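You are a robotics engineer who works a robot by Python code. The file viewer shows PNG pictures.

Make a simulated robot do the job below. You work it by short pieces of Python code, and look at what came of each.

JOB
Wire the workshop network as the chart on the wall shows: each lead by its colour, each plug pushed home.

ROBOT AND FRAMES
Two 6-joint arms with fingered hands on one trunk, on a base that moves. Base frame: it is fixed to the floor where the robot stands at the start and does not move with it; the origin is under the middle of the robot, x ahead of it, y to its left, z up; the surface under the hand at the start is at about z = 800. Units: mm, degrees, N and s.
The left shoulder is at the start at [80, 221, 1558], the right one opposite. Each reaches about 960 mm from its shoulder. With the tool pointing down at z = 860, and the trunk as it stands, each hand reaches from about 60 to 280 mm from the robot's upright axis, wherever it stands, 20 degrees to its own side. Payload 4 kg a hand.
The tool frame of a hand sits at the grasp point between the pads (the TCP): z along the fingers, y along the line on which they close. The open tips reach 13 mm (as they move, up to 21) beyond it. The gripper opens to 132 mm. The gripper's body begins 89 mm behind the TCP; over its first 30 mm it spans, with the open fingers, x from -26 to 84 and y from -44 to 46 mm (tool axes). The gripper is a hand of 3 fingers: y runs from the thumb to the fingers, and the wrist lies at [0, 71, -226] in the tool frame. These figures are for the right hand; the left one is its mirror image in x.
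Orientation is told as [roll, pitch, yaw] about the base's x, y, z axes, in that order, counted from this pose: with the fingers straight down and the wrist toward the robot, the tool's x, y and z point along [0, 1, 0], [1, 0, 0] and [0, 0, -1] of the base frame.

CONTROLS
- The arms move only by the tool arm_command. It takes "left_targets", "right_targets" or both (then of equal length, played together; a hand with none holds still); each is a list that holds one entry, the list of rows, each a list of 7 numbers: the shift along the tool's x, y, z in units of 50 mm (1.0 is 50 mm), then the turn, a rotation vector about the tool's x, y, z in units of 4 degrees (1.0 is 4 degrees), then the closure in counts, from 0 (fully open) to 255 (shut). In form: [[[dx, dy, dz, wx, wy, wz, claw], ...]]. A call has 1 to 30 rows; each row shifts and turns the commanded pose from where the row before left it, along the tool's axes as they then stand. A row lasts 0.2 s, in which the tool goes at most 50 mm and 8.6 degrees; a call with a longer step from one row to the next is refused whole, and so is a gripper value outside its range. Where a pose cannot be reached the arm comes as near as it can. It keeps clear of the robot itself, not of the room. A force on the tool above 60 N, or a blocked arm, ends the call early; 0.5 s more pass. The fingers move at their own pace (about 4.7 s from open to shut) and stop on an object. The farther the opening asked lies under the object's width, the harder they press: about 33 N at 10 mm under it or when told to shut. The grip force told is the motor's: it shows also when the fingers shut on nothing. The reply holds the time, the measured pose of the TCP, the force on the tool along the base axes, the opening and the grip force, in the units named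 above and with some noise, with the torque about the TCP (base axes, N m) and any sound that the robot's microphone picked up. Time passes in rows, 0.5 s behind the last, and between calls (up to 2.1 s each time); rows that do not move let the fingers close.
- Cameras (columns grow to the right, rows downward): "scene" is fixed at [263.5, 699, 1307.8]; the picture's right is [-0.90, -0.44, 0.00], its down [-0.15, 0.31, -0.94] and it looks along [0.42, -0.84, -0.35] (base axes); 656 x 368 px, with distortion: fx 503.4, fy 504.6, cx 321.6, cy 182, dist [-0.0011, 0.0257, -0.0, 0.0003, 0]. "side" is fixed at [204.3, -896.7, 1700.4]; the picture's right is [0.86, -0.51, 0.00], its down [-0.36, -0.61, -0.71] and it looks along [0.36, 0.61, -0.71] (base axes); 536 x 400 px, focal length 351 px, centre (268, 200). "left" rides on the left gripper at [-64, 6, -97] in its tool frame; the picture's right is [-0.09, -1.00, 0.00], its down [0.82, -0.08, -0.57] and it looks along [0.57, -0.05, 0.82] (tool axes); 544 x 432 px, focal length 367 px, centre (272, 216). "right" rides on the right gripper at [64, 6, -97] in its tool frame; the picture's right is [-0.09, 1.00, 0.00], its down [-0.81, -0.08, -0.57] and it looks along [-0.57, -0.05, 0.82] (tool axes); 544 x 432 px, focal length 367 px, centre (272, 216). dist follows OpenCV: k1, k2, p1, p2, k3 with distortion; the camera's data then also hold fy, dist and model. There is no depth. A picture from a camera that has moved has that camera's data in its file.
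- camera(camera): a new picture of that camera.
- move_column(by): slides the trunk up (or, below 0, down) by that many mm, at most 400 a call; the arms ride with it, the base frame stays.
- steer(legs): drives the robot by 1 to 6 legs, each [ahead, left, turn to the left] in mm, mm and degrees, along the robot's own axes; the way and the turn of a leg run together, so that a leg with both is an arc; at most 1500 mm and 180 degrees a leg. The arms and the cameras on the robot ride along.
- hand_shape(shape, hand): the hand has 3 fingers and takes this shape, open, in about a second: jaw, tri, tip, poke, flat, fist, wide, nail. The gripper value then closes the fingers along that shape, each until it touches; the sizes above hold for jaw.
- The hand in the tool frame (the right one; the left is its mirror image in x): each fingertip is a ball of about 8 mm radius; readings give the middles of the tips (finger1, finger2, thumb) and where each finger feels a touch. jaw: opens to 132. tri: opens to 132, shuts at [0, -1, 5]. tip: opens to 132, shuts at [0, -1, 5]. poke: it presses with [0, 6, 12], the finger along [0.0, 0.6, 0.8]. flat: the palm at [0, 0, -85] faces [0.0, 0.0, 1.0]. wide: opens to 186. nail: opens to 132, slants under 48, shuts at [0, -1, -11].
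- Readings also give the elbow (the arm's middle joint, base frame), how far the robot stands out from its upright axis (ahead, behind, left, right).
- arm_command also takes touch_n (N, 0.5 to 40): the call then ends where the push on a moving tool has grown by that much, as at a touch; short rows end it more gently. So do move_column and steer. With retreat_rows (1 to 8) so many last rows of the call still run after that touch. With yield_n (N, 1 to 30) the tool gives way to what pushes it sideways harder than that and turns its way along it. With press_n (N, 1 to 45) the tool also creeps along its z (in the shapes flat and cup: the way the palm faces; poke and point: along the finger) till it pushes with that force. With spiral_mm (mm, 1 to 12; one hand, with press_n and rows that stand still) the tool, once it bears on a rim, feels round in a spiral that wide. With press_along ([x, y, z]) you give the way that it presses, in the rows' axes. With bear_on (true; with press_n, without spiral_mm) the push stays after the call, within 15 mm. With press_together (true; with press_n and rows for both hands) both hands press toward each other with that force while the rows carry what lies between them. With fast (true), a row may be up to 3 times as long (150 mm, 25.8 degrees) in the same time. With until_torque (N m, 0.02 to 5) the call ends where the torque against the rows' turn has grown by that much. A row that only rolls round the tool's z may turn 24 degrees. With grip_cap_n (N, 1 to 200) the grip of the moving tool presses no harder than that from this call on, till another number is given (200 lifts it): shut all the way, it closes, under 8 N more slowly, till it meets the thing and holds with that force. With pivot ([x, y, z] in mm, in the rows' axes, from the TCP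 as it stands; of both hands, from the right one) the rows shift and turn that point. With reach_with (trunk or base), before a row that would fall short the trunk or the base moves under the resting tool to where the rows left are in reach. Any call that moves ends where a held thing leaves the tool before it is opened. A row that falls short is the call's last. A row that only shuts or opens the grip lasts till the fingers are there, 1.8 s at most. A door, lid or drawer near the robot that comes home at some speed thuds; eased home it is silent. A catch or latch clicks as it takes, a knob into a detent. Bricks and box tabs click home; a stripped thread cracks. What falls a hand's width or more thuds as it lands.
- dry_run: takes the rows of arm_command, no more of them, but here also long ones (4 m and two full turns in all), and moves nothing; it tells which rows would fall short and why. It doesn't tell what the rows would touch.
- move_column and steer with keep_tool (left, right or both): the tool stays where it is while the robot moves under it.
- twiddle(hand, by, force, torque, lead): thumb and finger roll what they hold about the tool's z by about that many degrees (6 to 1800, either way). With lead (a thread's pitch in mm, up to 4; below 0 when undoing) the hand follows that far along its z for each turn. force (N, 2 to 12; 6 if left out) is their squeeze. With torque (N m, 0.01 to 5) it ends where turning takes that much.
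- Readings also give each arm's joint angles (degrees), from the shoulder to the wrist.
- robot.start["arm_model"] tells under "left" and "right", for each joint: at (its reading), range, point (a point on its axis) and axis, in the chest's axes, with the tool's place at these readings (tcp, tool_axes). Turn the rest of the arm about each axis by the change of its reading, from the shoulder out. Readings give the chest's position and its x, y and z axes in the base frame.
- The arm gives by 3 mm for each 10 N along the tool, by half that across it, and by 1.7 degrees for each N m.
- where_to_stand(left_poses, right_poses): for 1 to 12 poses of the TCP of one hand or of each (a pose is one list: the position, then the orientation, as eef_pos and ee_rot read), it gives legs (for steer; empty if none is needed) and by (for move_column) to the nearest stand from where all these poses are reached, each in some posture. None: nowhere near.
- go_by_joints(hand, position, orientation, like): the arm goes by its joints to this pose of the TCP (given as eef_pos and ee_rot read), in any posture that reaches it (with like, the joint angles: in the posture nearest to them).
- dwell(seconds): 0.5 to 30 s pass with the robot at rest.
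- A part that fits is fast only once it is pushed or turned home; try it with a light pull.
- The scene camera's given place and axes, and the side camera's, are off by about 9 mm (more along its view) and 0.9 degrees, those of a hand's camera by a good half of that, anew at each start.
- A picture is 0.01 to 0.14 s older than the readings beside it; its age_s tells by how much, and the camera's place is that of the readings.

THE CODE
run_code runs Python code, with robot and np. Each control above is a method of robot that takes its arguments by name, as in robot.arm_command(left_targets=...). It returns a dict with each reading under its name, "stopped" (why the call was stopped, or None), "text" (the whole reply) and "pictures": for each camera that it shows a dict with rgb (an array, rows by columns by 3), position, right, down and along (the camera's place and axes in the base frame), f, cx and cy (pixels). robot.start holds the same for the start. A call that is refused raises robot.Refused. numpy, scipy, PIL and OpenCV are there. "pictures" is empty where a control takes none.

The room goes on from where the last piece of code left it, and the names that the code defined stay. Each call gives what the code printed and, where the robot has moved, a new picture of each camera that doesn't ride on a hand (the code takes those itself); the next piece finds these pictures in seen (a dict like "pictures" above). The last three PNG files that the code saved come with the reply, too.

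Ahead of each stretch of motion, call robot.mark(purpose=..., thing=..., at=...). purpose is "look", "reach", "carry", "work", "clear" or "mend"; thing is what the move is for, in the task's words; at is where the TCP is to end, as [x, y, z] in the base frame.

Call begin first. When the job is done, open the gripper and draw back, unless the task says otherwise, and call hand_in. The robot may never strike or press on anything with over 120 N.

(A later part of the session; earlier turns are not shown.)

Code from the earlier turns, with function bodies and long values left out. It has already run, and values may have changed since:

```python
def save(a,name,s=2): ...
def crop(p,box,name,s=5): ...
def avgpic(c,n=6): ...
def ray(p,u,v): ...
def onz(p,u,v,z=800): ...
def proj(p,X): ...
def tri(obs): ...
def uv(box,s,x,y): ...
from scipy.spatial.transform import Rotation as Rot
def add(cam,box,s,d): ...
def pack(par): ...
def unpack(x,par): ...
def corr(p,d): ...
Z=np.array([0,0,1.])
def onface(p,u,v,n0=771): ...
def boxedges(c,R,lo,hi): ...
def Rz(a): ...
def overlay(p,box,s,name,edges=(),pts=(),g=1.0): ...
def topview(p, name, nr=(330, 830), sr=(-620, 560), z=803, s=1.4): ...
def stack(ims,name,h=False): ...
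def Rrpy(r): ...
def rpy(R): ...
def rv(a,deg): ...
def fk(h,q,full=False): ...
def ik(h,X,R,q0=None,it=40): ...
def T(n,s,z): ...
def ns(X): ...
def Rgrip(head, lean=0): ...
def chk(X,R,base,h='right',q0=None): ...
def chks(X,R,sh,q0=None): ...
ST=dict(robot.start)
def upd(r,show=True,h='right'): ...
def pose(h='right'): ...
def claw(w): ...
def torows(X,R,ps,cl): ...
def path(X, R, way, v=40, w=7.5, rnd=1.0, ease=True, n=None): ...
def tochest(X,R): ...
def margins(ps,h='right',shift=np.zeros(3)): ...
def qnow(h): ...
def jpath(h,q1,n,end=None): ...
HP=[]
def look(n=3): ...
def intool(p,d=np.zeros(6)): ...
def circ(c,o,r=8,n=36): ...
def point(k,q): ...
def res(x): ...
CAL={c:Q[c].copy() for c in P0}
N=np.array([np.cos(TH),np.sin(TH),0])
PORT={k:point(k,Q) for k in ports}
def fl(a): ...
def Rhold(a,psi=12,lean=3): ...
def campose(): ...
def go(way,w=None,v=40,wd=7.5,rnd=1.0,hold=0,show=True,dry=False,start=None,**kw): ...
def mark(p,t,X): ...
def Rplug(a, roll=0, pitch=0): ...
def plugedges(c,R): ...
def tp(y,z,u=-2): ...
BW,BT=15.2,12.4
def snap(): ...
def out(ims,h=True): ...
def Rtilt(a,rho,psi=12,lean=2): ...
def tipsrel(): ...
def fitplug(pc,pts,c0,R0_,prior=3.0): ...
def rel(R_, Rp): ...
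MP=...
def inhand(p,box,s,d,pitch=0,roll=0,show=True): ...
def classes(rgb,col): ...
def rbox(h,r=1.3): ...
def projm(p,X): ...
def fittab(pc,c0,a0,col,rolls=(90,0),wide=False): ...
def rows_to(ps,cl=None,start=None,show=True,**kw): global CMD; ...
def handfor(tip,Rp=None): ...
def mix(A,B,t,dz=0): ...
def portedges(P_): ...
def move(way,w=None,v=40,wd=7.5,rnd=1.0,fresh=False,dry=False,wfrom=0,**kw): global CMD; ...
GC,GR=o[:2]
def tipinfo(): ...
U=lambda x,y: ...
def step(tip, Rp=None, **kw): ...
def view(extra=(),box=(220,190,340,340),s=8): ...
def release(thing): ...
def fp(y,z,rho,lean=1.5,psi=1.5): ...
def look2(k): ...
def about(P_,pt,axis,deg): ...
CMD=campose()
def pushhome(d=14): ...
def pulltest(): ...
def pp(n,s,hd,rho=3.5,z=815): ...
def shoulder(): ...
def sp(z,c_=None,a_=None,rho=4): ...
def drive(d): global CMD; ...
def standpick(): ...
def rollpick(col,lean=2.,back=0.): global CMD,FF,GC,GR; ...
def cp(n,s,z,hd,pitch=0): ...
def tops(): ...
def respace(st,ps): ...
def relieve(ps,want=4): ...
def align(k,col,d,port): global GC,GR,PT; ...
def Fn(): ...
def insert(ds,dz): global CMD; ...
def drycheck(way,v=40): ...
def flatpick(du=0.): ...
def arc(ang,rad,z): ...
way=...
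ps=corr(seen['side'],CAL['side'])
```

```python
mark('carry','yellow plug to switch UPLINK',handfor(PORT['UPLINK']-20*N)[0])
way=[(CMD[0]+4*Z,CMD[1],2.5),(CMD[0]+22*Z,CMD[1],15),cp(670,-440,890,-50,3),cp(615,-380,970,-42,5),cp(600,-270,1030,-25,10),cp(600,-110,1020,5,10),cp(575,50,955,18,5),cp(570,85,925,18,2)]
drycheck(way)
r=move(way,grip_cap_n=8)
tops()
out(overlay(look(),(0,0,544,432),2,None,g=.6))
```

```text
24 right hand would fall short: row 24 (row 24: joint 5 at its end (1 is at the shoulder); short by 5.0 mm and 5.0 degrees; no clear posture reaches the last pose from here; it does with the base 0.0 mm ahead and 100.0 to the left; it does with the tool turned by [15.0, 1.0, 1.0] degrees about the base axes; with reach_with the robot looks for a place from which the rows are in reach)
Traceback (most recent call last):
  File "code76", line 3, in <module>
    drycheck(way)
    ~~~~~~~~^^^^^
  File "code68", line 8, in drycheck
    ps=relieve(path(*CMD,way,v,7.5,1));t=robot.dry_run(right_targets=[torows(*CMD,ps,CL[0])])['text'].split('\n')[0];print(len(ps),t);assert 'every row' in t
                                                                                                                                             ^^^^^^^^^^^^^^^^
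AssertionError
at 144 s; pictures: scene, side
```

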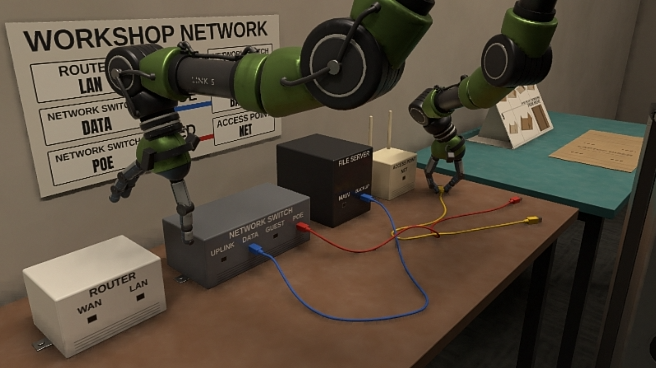

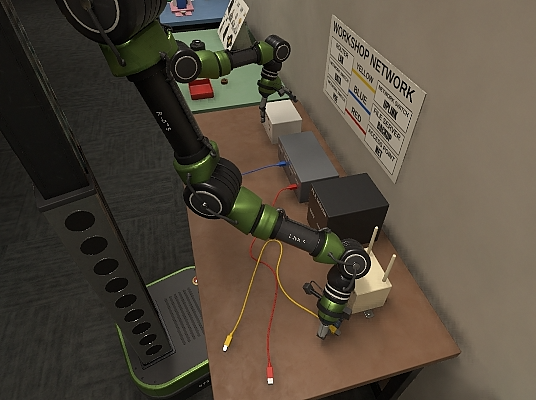

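```python
way=[(CMD[0]+4*Z,CMD[1],2.5),(CMD[0]+22*Z,CMD[1],15),cp(670,-440,890,-50,3),cp(615,-380,970,-42,5),cp(600,-270,1030,-25,10),cp(600,-110,1020,5,10),cp(590,40,955,15,3),cp(600,90,905,15,-3)]
move(way,dry=True)
ps=relieve(path(*CMD,way,40,7.5,1))
for X,R in ps[::2]+ps[-1:]: print(ns(X),Rot.from_matrix(Rplug(0).T@R@GR).as_euler('xyz',degrees=True))
drycheck(way)
```

```text
rows 24 margins [31, 30, 29, 26, 21, 17, 14, 11, 9, 7, 5, 4, 4, 4, 4, 4, 4, 4, 4, 4, 4, 5, 3, -1] [ -46.17    8.68   77.56  -32.03 -115.81  -51.82]
[ 701.79 -451.79  810.81] [  6.45   0.22 -53.1 ]
[ 701.66 -451.73  820.35] [  6.43   0.21 -53.09]
[ 683.78 -443.99  865.64] [  3.12  -1.51 -51.5 ]
[ 649.07 -416.88  923.13] [  0.16  -3.64 -47.3 ]
[ 616.79 -374.21  973.17] [  0.08  -5.23 -41.35]
[ 602.58 -312.9  1011.84] [  0.38  -8.49 -31.45]
[ 596.46 -245.41 1032.59] [  1.28 -12.77 -17.66]
[ 595.78 -175.24 1030.37] [  2.33 -14.78  -2.68]
[ 594.7  -102.44 1020.03] [  3.07 -15.18  10.3 ]
[590.91 -32.79 992.73] [  4.47 -13.24  16.68]
[588.66  34.34 960.04] [ 5.38 -9.25 20.26]
[595.79  82.33 918.86] [ 3.42 -1.05 18.09]
[597.25  89.18 912.09] [-0.  3. 15.]
24 every row is in reach
at 144 s; pictures: scene, side
```

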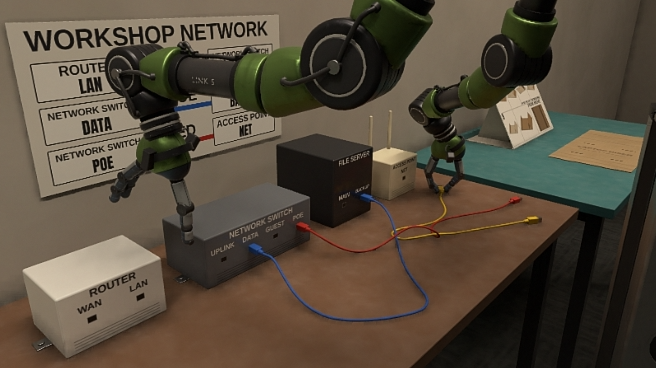

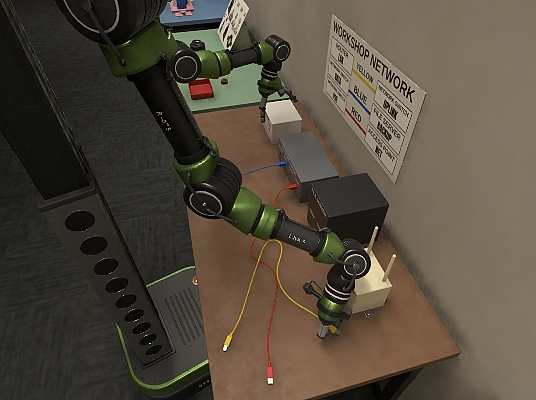

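```python
way=[(CMD[0]+4*Z,CMD[1],2.5),(CMD[0]+22*Z,CMD[1],15),cp(670,-440,890,-50,3),cp(615,-380,970,-42,5),cp(600,-270,1030,-25,10),cp(600,-110,1020,2,10),cp(590,40,960,10,7),cp(595,90,915,12,6)]
move(way,dry=True)
drycheck(way)
r=move(way,grip_cap_n=8)
tops()
out(overlay(look(),(0,0,544,432),2,None,g=.6))
```

```text
rows 24 margins [31, 30, 29, 26, 21, 17, 14, 11, 9, 7, 6, 5, 4, 4, 4, 4, 4, 4, 4, 4, 4, 5, 3, -2] [ -50.17    5.06   83.18  -34.6  -116.7   -42.72]
24 right hand would fall short: row 24 (row 24: joint 5 at its end (1 is at the shoulder); short by 3.0 mm and 3.0 degrees; no clear posture reaches the last pose from here; it does with the base 0.0 mm ahead and 100.0 to the left; it does with the tool turned by [11.0, 10.0, 1.0] degrees about the base axes; with reach_with the robot looks for a place from which the rows are in reach)
Traceback (most recent call last):
  File "code78", line 3, in <module>
    drycheck(way)
    ~~~~~~~~^^^^^
  File "code68", line 8, in drycheck
    ps=relieve(path(*CMD,way,v,7.5,1));t=robot.dry_run(right_targets=[torows(*CMD,ps,CL[0])])['text'].split('\n')[0];print(len(ps),t);assert 'every row' in t
                                                                                                                                             ^^^^^^^^^^^^^^^^
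AssertionError
at 144 s; pictures: scene, side
```

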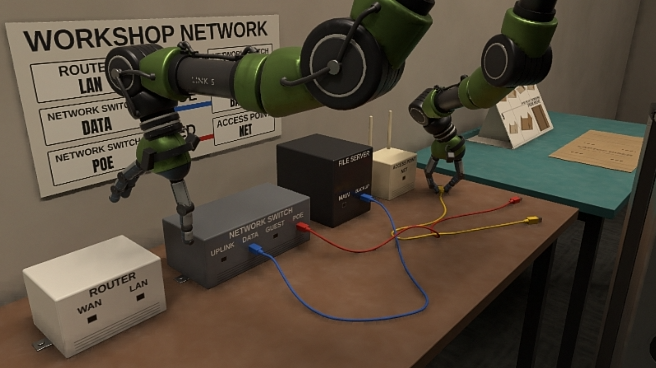

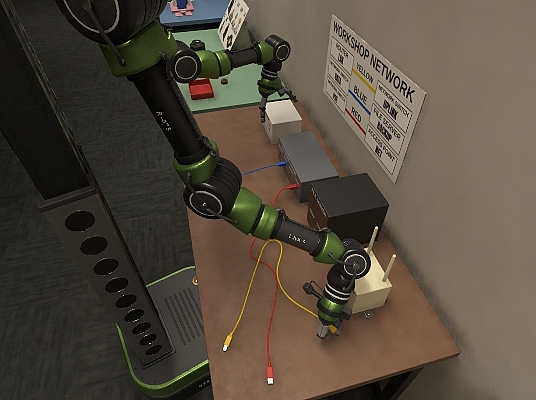

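```python
def easy(P,want=4):
    X,R=P;A=np.array(ST['chest axes']).T
    for it in range(4):
        q,m=ik('right',*tochest(X,R),None);d=want-(q[4]+115)
        if d<.3: break
        R=rv(A@fk('right',q,True)[2][4],d)@R
    return X,R
way[-1]=easy(cp(595,100,915,10,3))
move(way,dry=True)
drycheck(way)
r=move(way,grip_cap_n=8)
tops()
out(overlay(look(),(0,0,544,432),2,None,g=.6))
```

```text
rows 24 margins [31, 30, 29, 26, 21, 17, 14, 11, 9, 7, 6, 5, 4, 4, 4, 4, 4, 4, 4, 4, 4, 4, 4, 4] [ -49.54    2.26   87.63  -32.43 -111.27  -43.53]
24 every row is in reach
t 150.5 stop None | nsz [591.85  99.8  920.2 ] head 16.1 rpy [-10.1, -2.8, 91.0] F(nsz) [ 0.03 -0.1  -0.4 ] w 14.1 g 8.0
    right_touch: [[10.3, 7.7, 4.5], [-10.6, 6.6, 4.9], [0.1, -8.3, 2.7]] | right joints allow a turn about the tool's z of: [10.0, -120.0]
    rows 24 minmargin 4 err cam [ 1.56  3.41 -1.7 ] err read [ 0.38  0.51 -1.55]
at 150 s; pictures: scene, side, p53.png, p54.png
```

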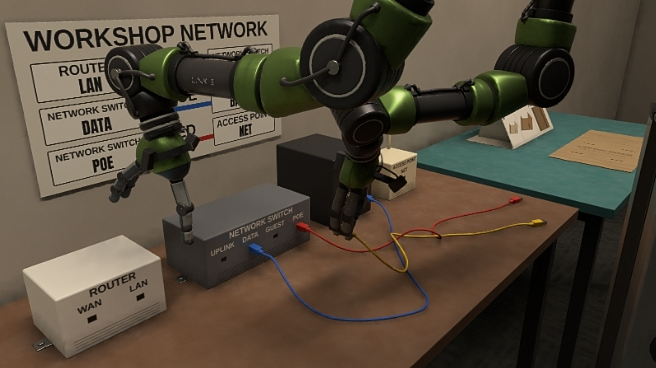

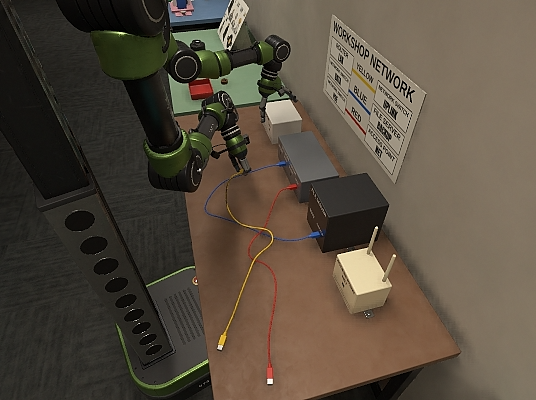

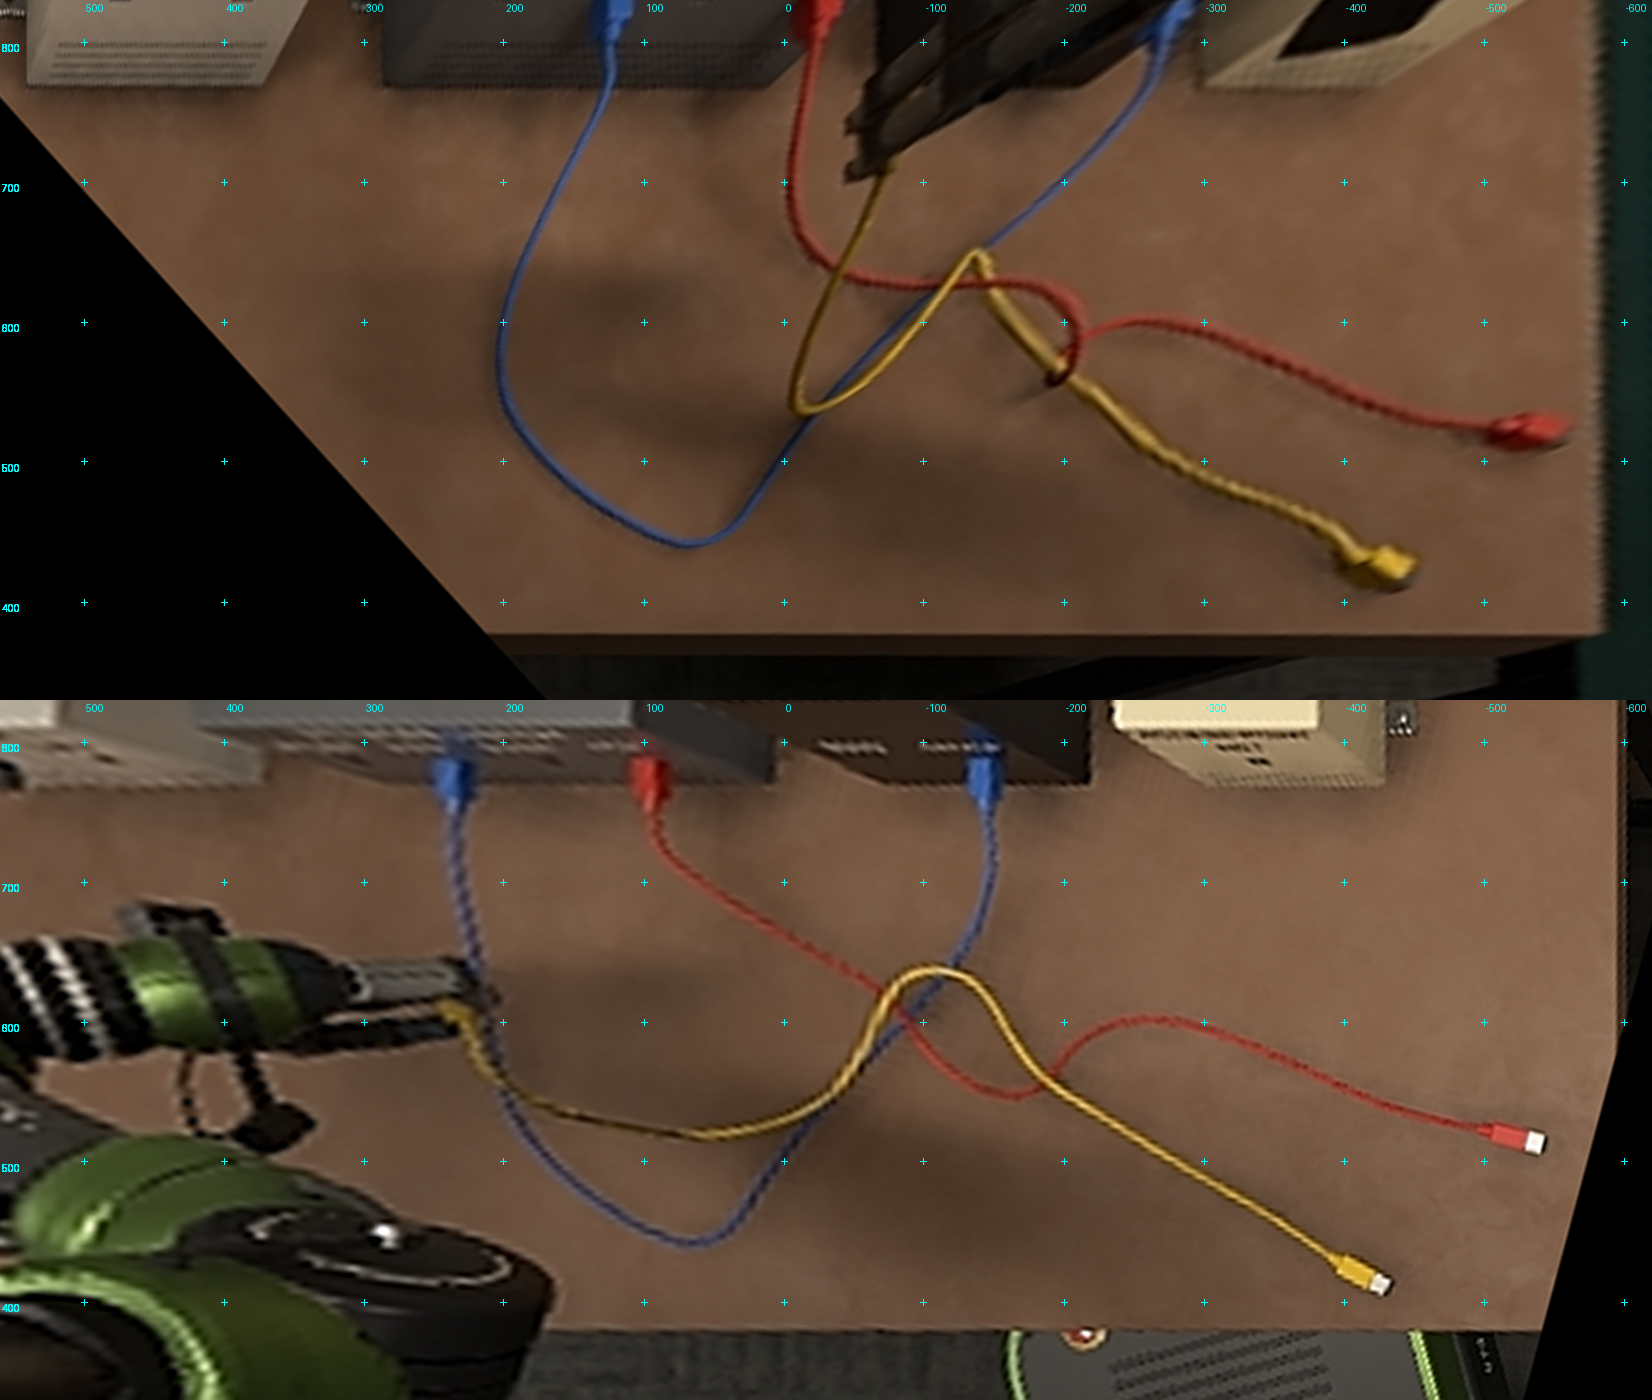

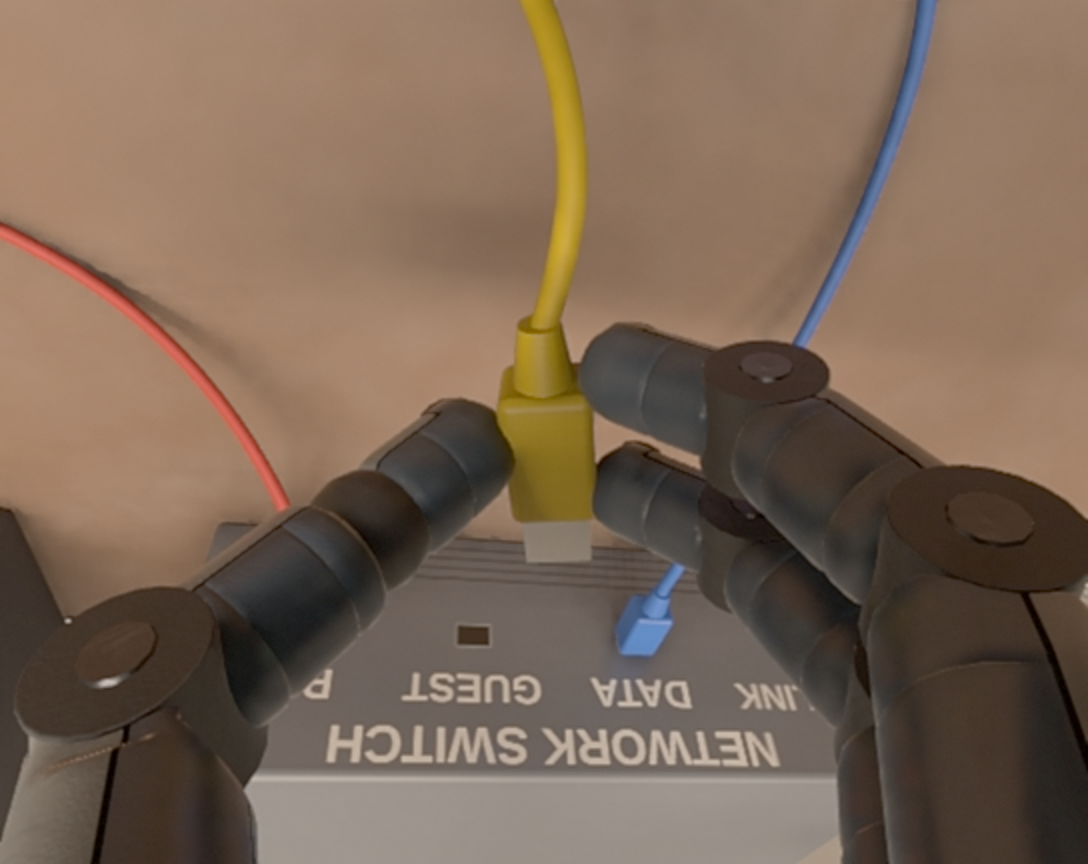

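```python
r=drive(T(376,-62,0)-T(*ns(shoulder())[:2],0))
r=upd(robot.move_column(by=-26));CMD=campose();print(ns(shoulder()),ns(pose('left')[0]))
tops()
pc=corr(look(),CAL['right']);out(overlay(pc,(130,130,430,432),4.5,None,portedges(PORT['UPLINK']),g=.5))
```

```text
t 152.8 stop None | nsz [597.92 250.37 921.1 ] head 16.1 rpy [-10.3, -2.8, 91.0] F(nsz) [-0.79  0.61  0.2 ] w 12.5 g 6.4
    right_touch: [[10.3, 6.6, 5.6], [-11.1, 6.2, 4.8], [-0.6, -8.2, 2.6]]
shoulder [ 376.21  -62.82 1558.79] left [796.74 514.92 973.1 ]
t 153.9 stop None | nsz [597.1  252.53 894.8 ] head 16.0 rpy [-10.2, -2.9, 90.9] F(nsz) [-0.3   0.33 -0.1 ] w 12.4 g 7.3
    right_touch: [[9.1, 7.4, 5.6], [-11.1, 7.6, 5.2], [-0.3, -8.1, 2.6]]
[ 376.08  -61.91 1532.15] [797.27 515.28 947.9 ]
at 154 s; pictures: scene, side, p55.png, p56.png
```

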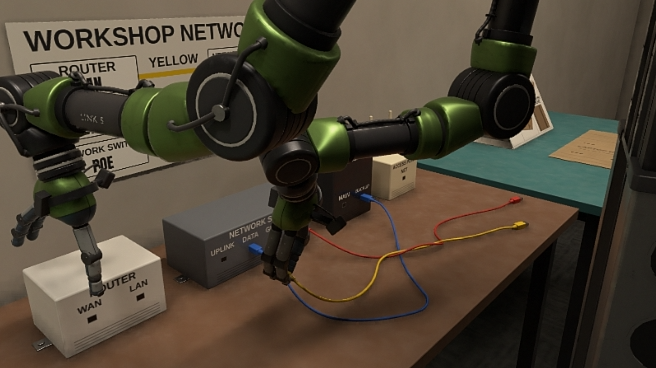

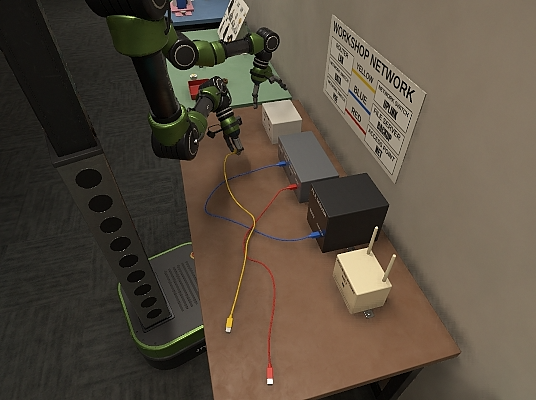

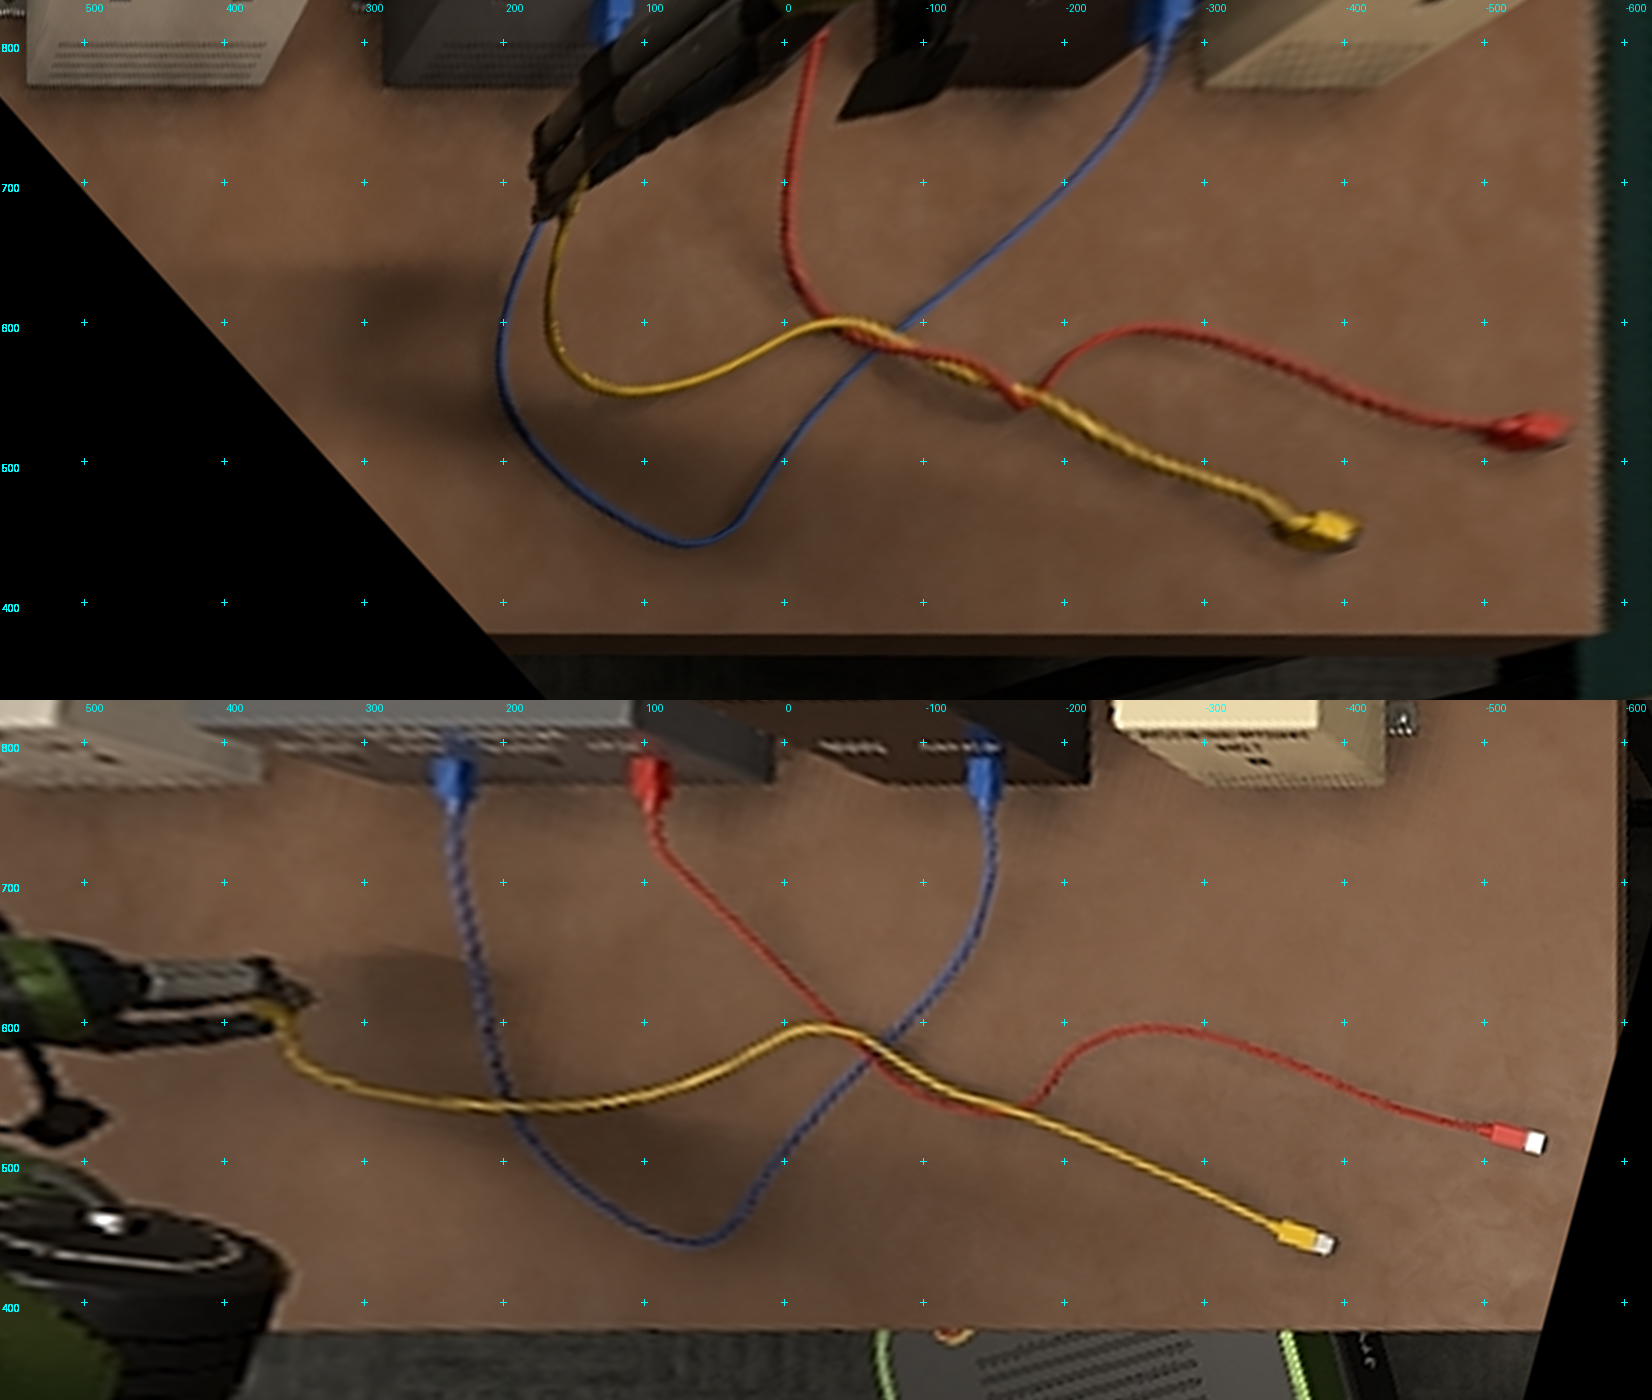

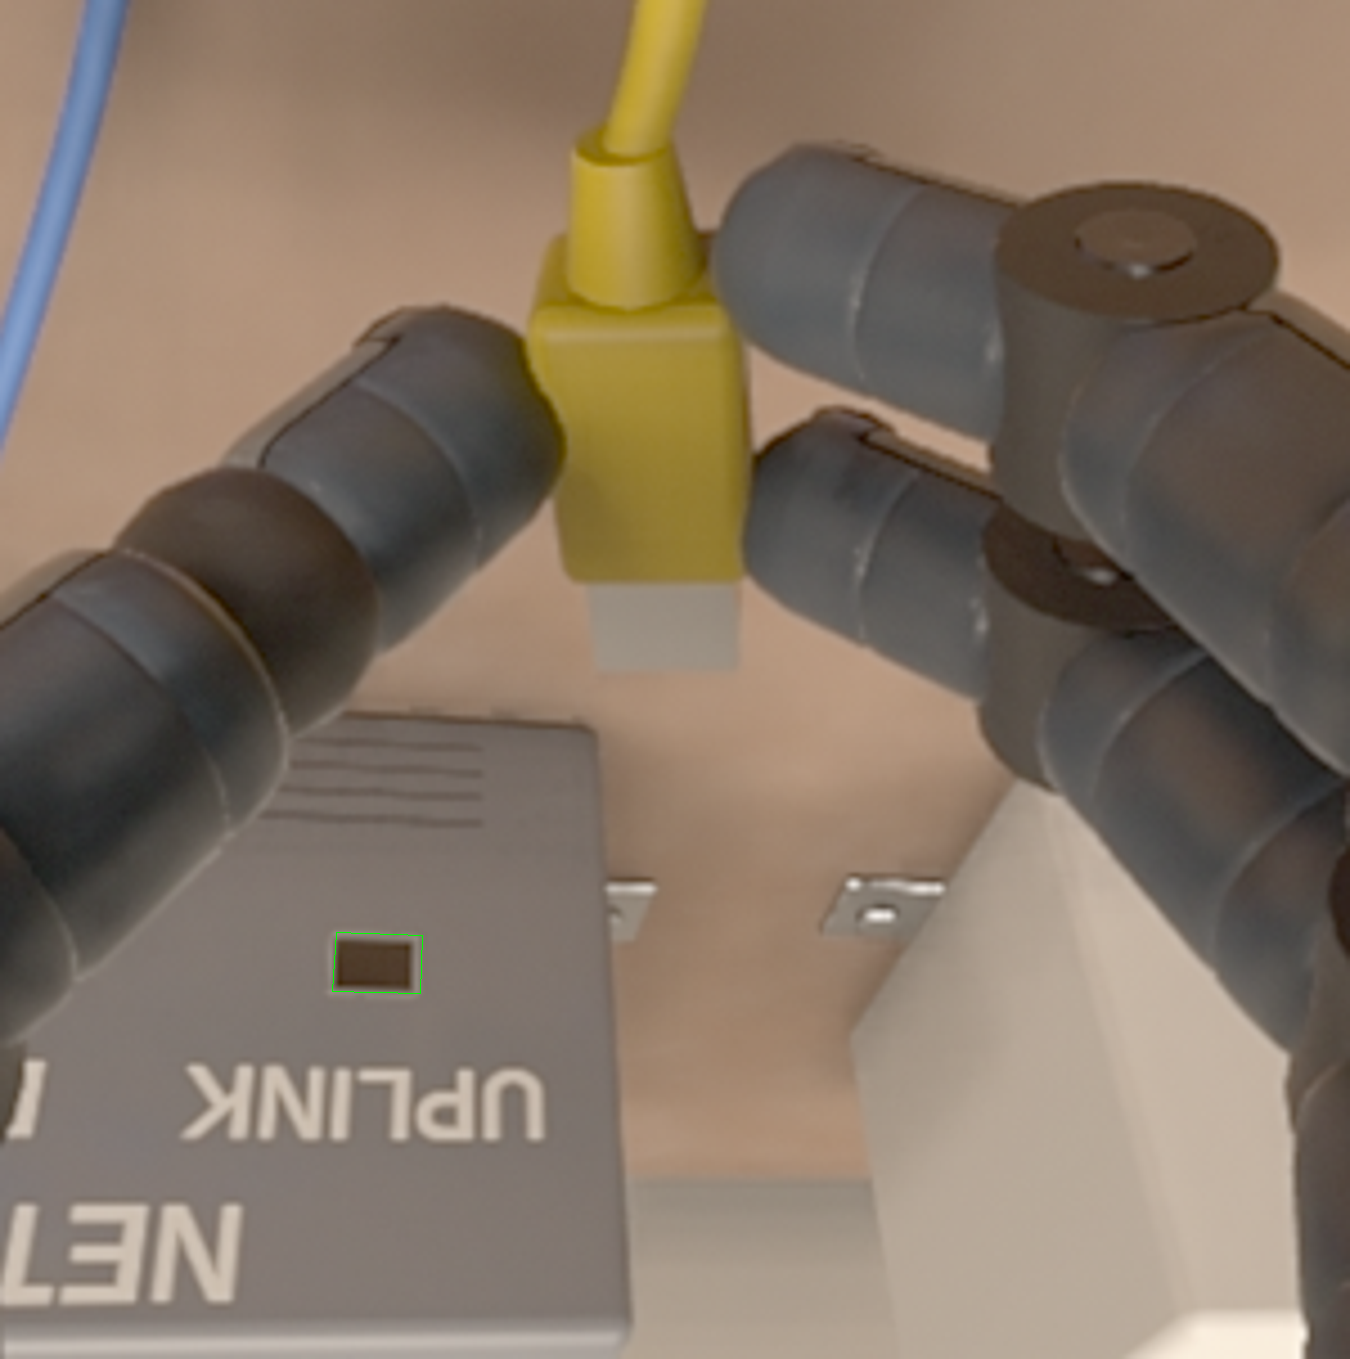

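```python
print(MP,BW,BT)
print('old',GC,rel(np.eye(3),GR))
o=inhand(HP[-1],(130,130),4.5,dict(rl=(532,322),rr=(730,319),fl=(562,584),fr=(744,582),nl=(598,672),nr=(737,670),boot=(622,140)),show=False)
out([o[2],overlay(HP[-2],(180,110,380,320),4,None,g=.6)])
print(ST['right_fingertips'])
```

```text
{'rl': (-11.9, -6.3, 5.9), 'rr': (-11.9, 6.3, 5.9), 'fl': (12, -6.95, 5.8), 'fr': (12, 6.95, 5.8), 'nl': (25, -6.1, 4.15), 'nr': (25, 6.1, 4.15), 'nlb': (25, -5.85, -4.1), 'nrb': (25, 5.85, -4.1), 'boot': (-23.2, 0, 0)} 15.2 12.4
old [-2.92  0.34  7.06] lean 2.7 sideroll -2.9 psi 2.1
centre [-1.44 -0.58  7.08] tip [-27.9   -1.02   8.46] lean 3.0 sideroll -3.4 psi 1.1 e 1.07
[[11.8, 13.0, 5.1], [-12.0, 12.7, 4.7], [0.0, -14.7, 3.4]]
at 154 s; pictures: p57.png
```

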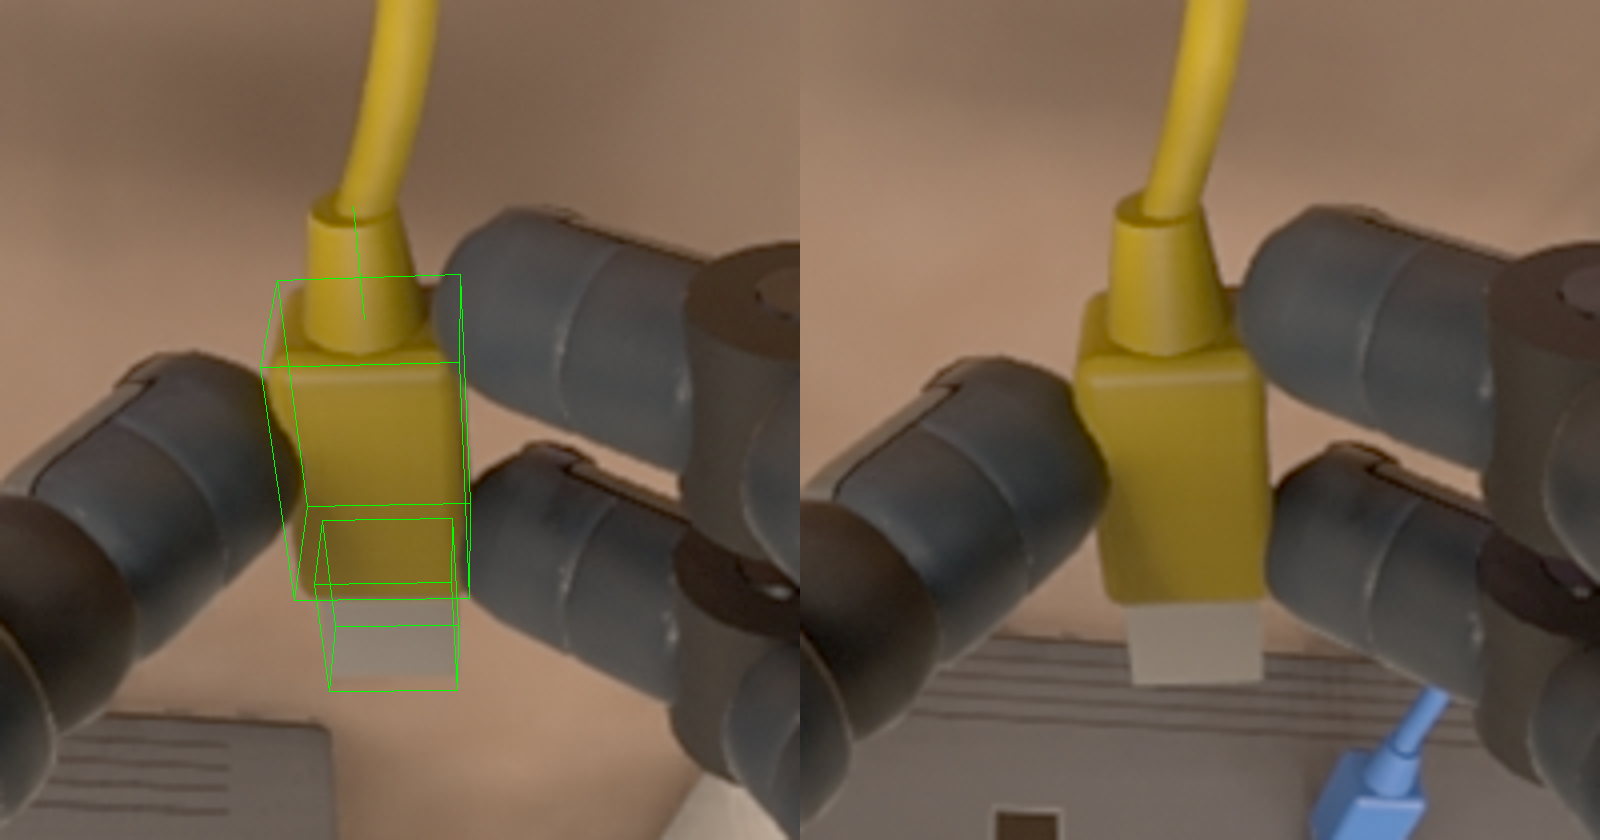

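```python
o=inhand(HP[-1],(130,130),4.5,dict(rl=(545,333),rr=(720,331),fl=(564,583),fr=(742,581),nl=(598,672),nr=(737,670),boot=(622,140)),show=False);GC,GR=o[:2]
tgt=handfor(PORT['UPLINK']-20*N)
way=[(tgt[0]-35*N+2*Z,tgt[1]),tgt+(15,)]
drycheck(way)
move(way,w=7,grip_cap_n=10);tipinfo();pc=look2('UPLINK')
```

```text
centre [-2.72 -0.65  8.39] tip [-29.18  -1.08   9.88] lean 3.2 sideroll -3.6 psi 1.1 e 0.73
7 every row is in reach
t 155.9 stop None | nsz [722.77 246.78 855.3 ] head 1.2 rpy [-3.1, 3.7, 75.4] F(nsz) [-1.12  0.31  0.1 ] w 12.9 g 9.9
    right_touch: [[9.8, 7.8, 5.3], [-10.8, 6.7, 5.2], [0.4, -7.7, 3.6]] | right joints allow a turn about the tool's z of: [220.0, -130.0]
    rows 7 minmargin 3 err cam [ 2.    0.42 -1.56] err read [ 1.17 -0.44 -2.07]
tip [753.3  246.51 847.66] roll,pitchdown,yaw [ 0.06 -0.04 -0.02]
at 156 s; pictures: scene, side, p58.png
```

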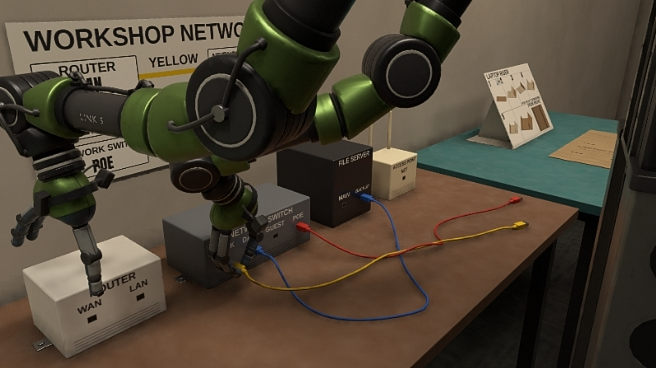

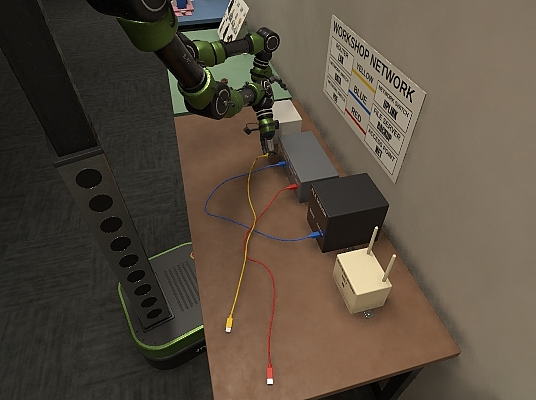

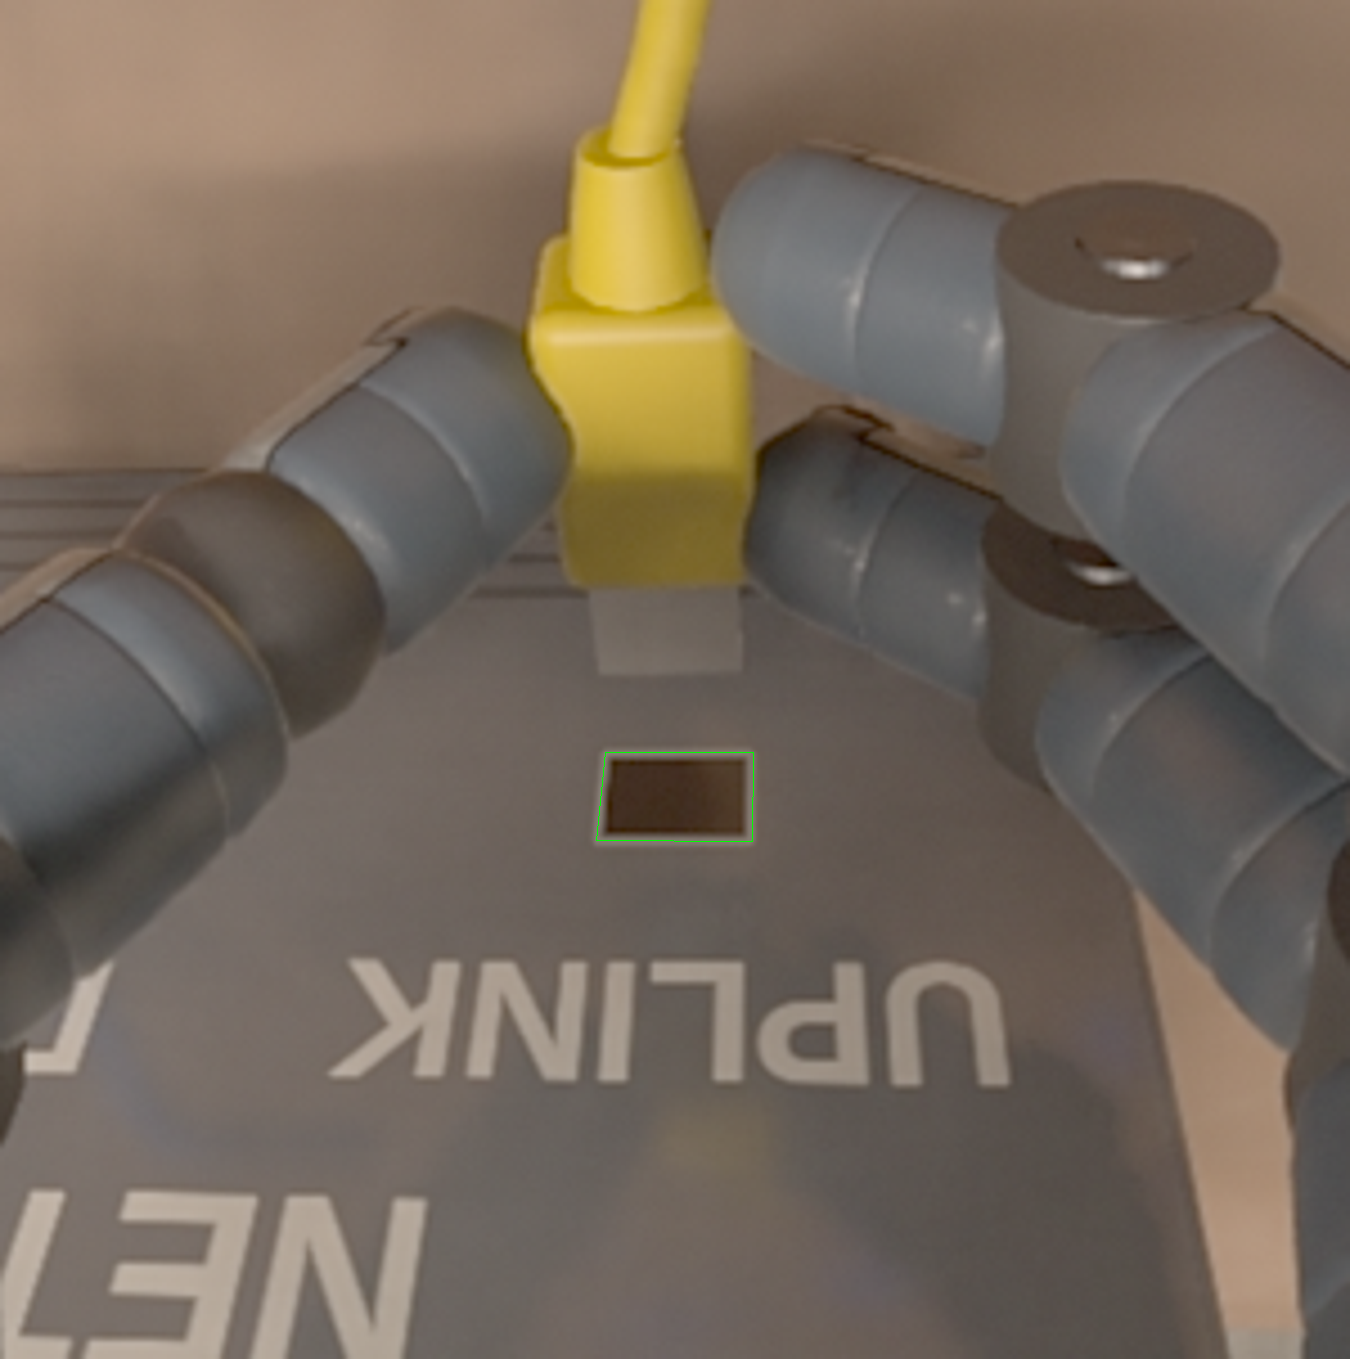

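```python
align('UPLINK','yellow',dict(rl=(548,336),rr=(722,334),fl=(566,586),fr=(744,584),nl=(599,675),nr=(741,672),boot=(628,143)),(677,796))
```

```text
centre [-2.88 -0.43  8.23] tip [-29.34  -0.91   9.71] lean 3.2 sideroll -3.8 psi 1.3 e 0.74
tip [753.45 246.69 847.83] roll,pitchdown,yaw [ 0.24 -0.06 -0.14]
port 246.1260653969095 849.2453915835309 [771.2  246.14 849.32]
t 157.7 stop None | nsz [737.14 246.64 857.2 ] head 1.3 rpy [-3.7, 3.8, 75.5] F(nsz) [-1.36  0.76 -0.5 ] w 12.9 g 9.6
    right_touch: [[9.7, 7.7, 5.2], [-10.8, 6.7, 4.6], [-0.1, -8.1, 3.3]] | right joints allow a turn about the tool's z of: [220.0, -120.0]
    rows 3 minmargin 10 err cam [ 0.04  0.35 -0.45] err read [ 0.92  0.01 -0.97]
tip [766.19 245.99 850.02] roll,pitchdown,yaw [ 0.   -0.6  -0.16]
at 158 s; pictures: scene, side, p59.png
```

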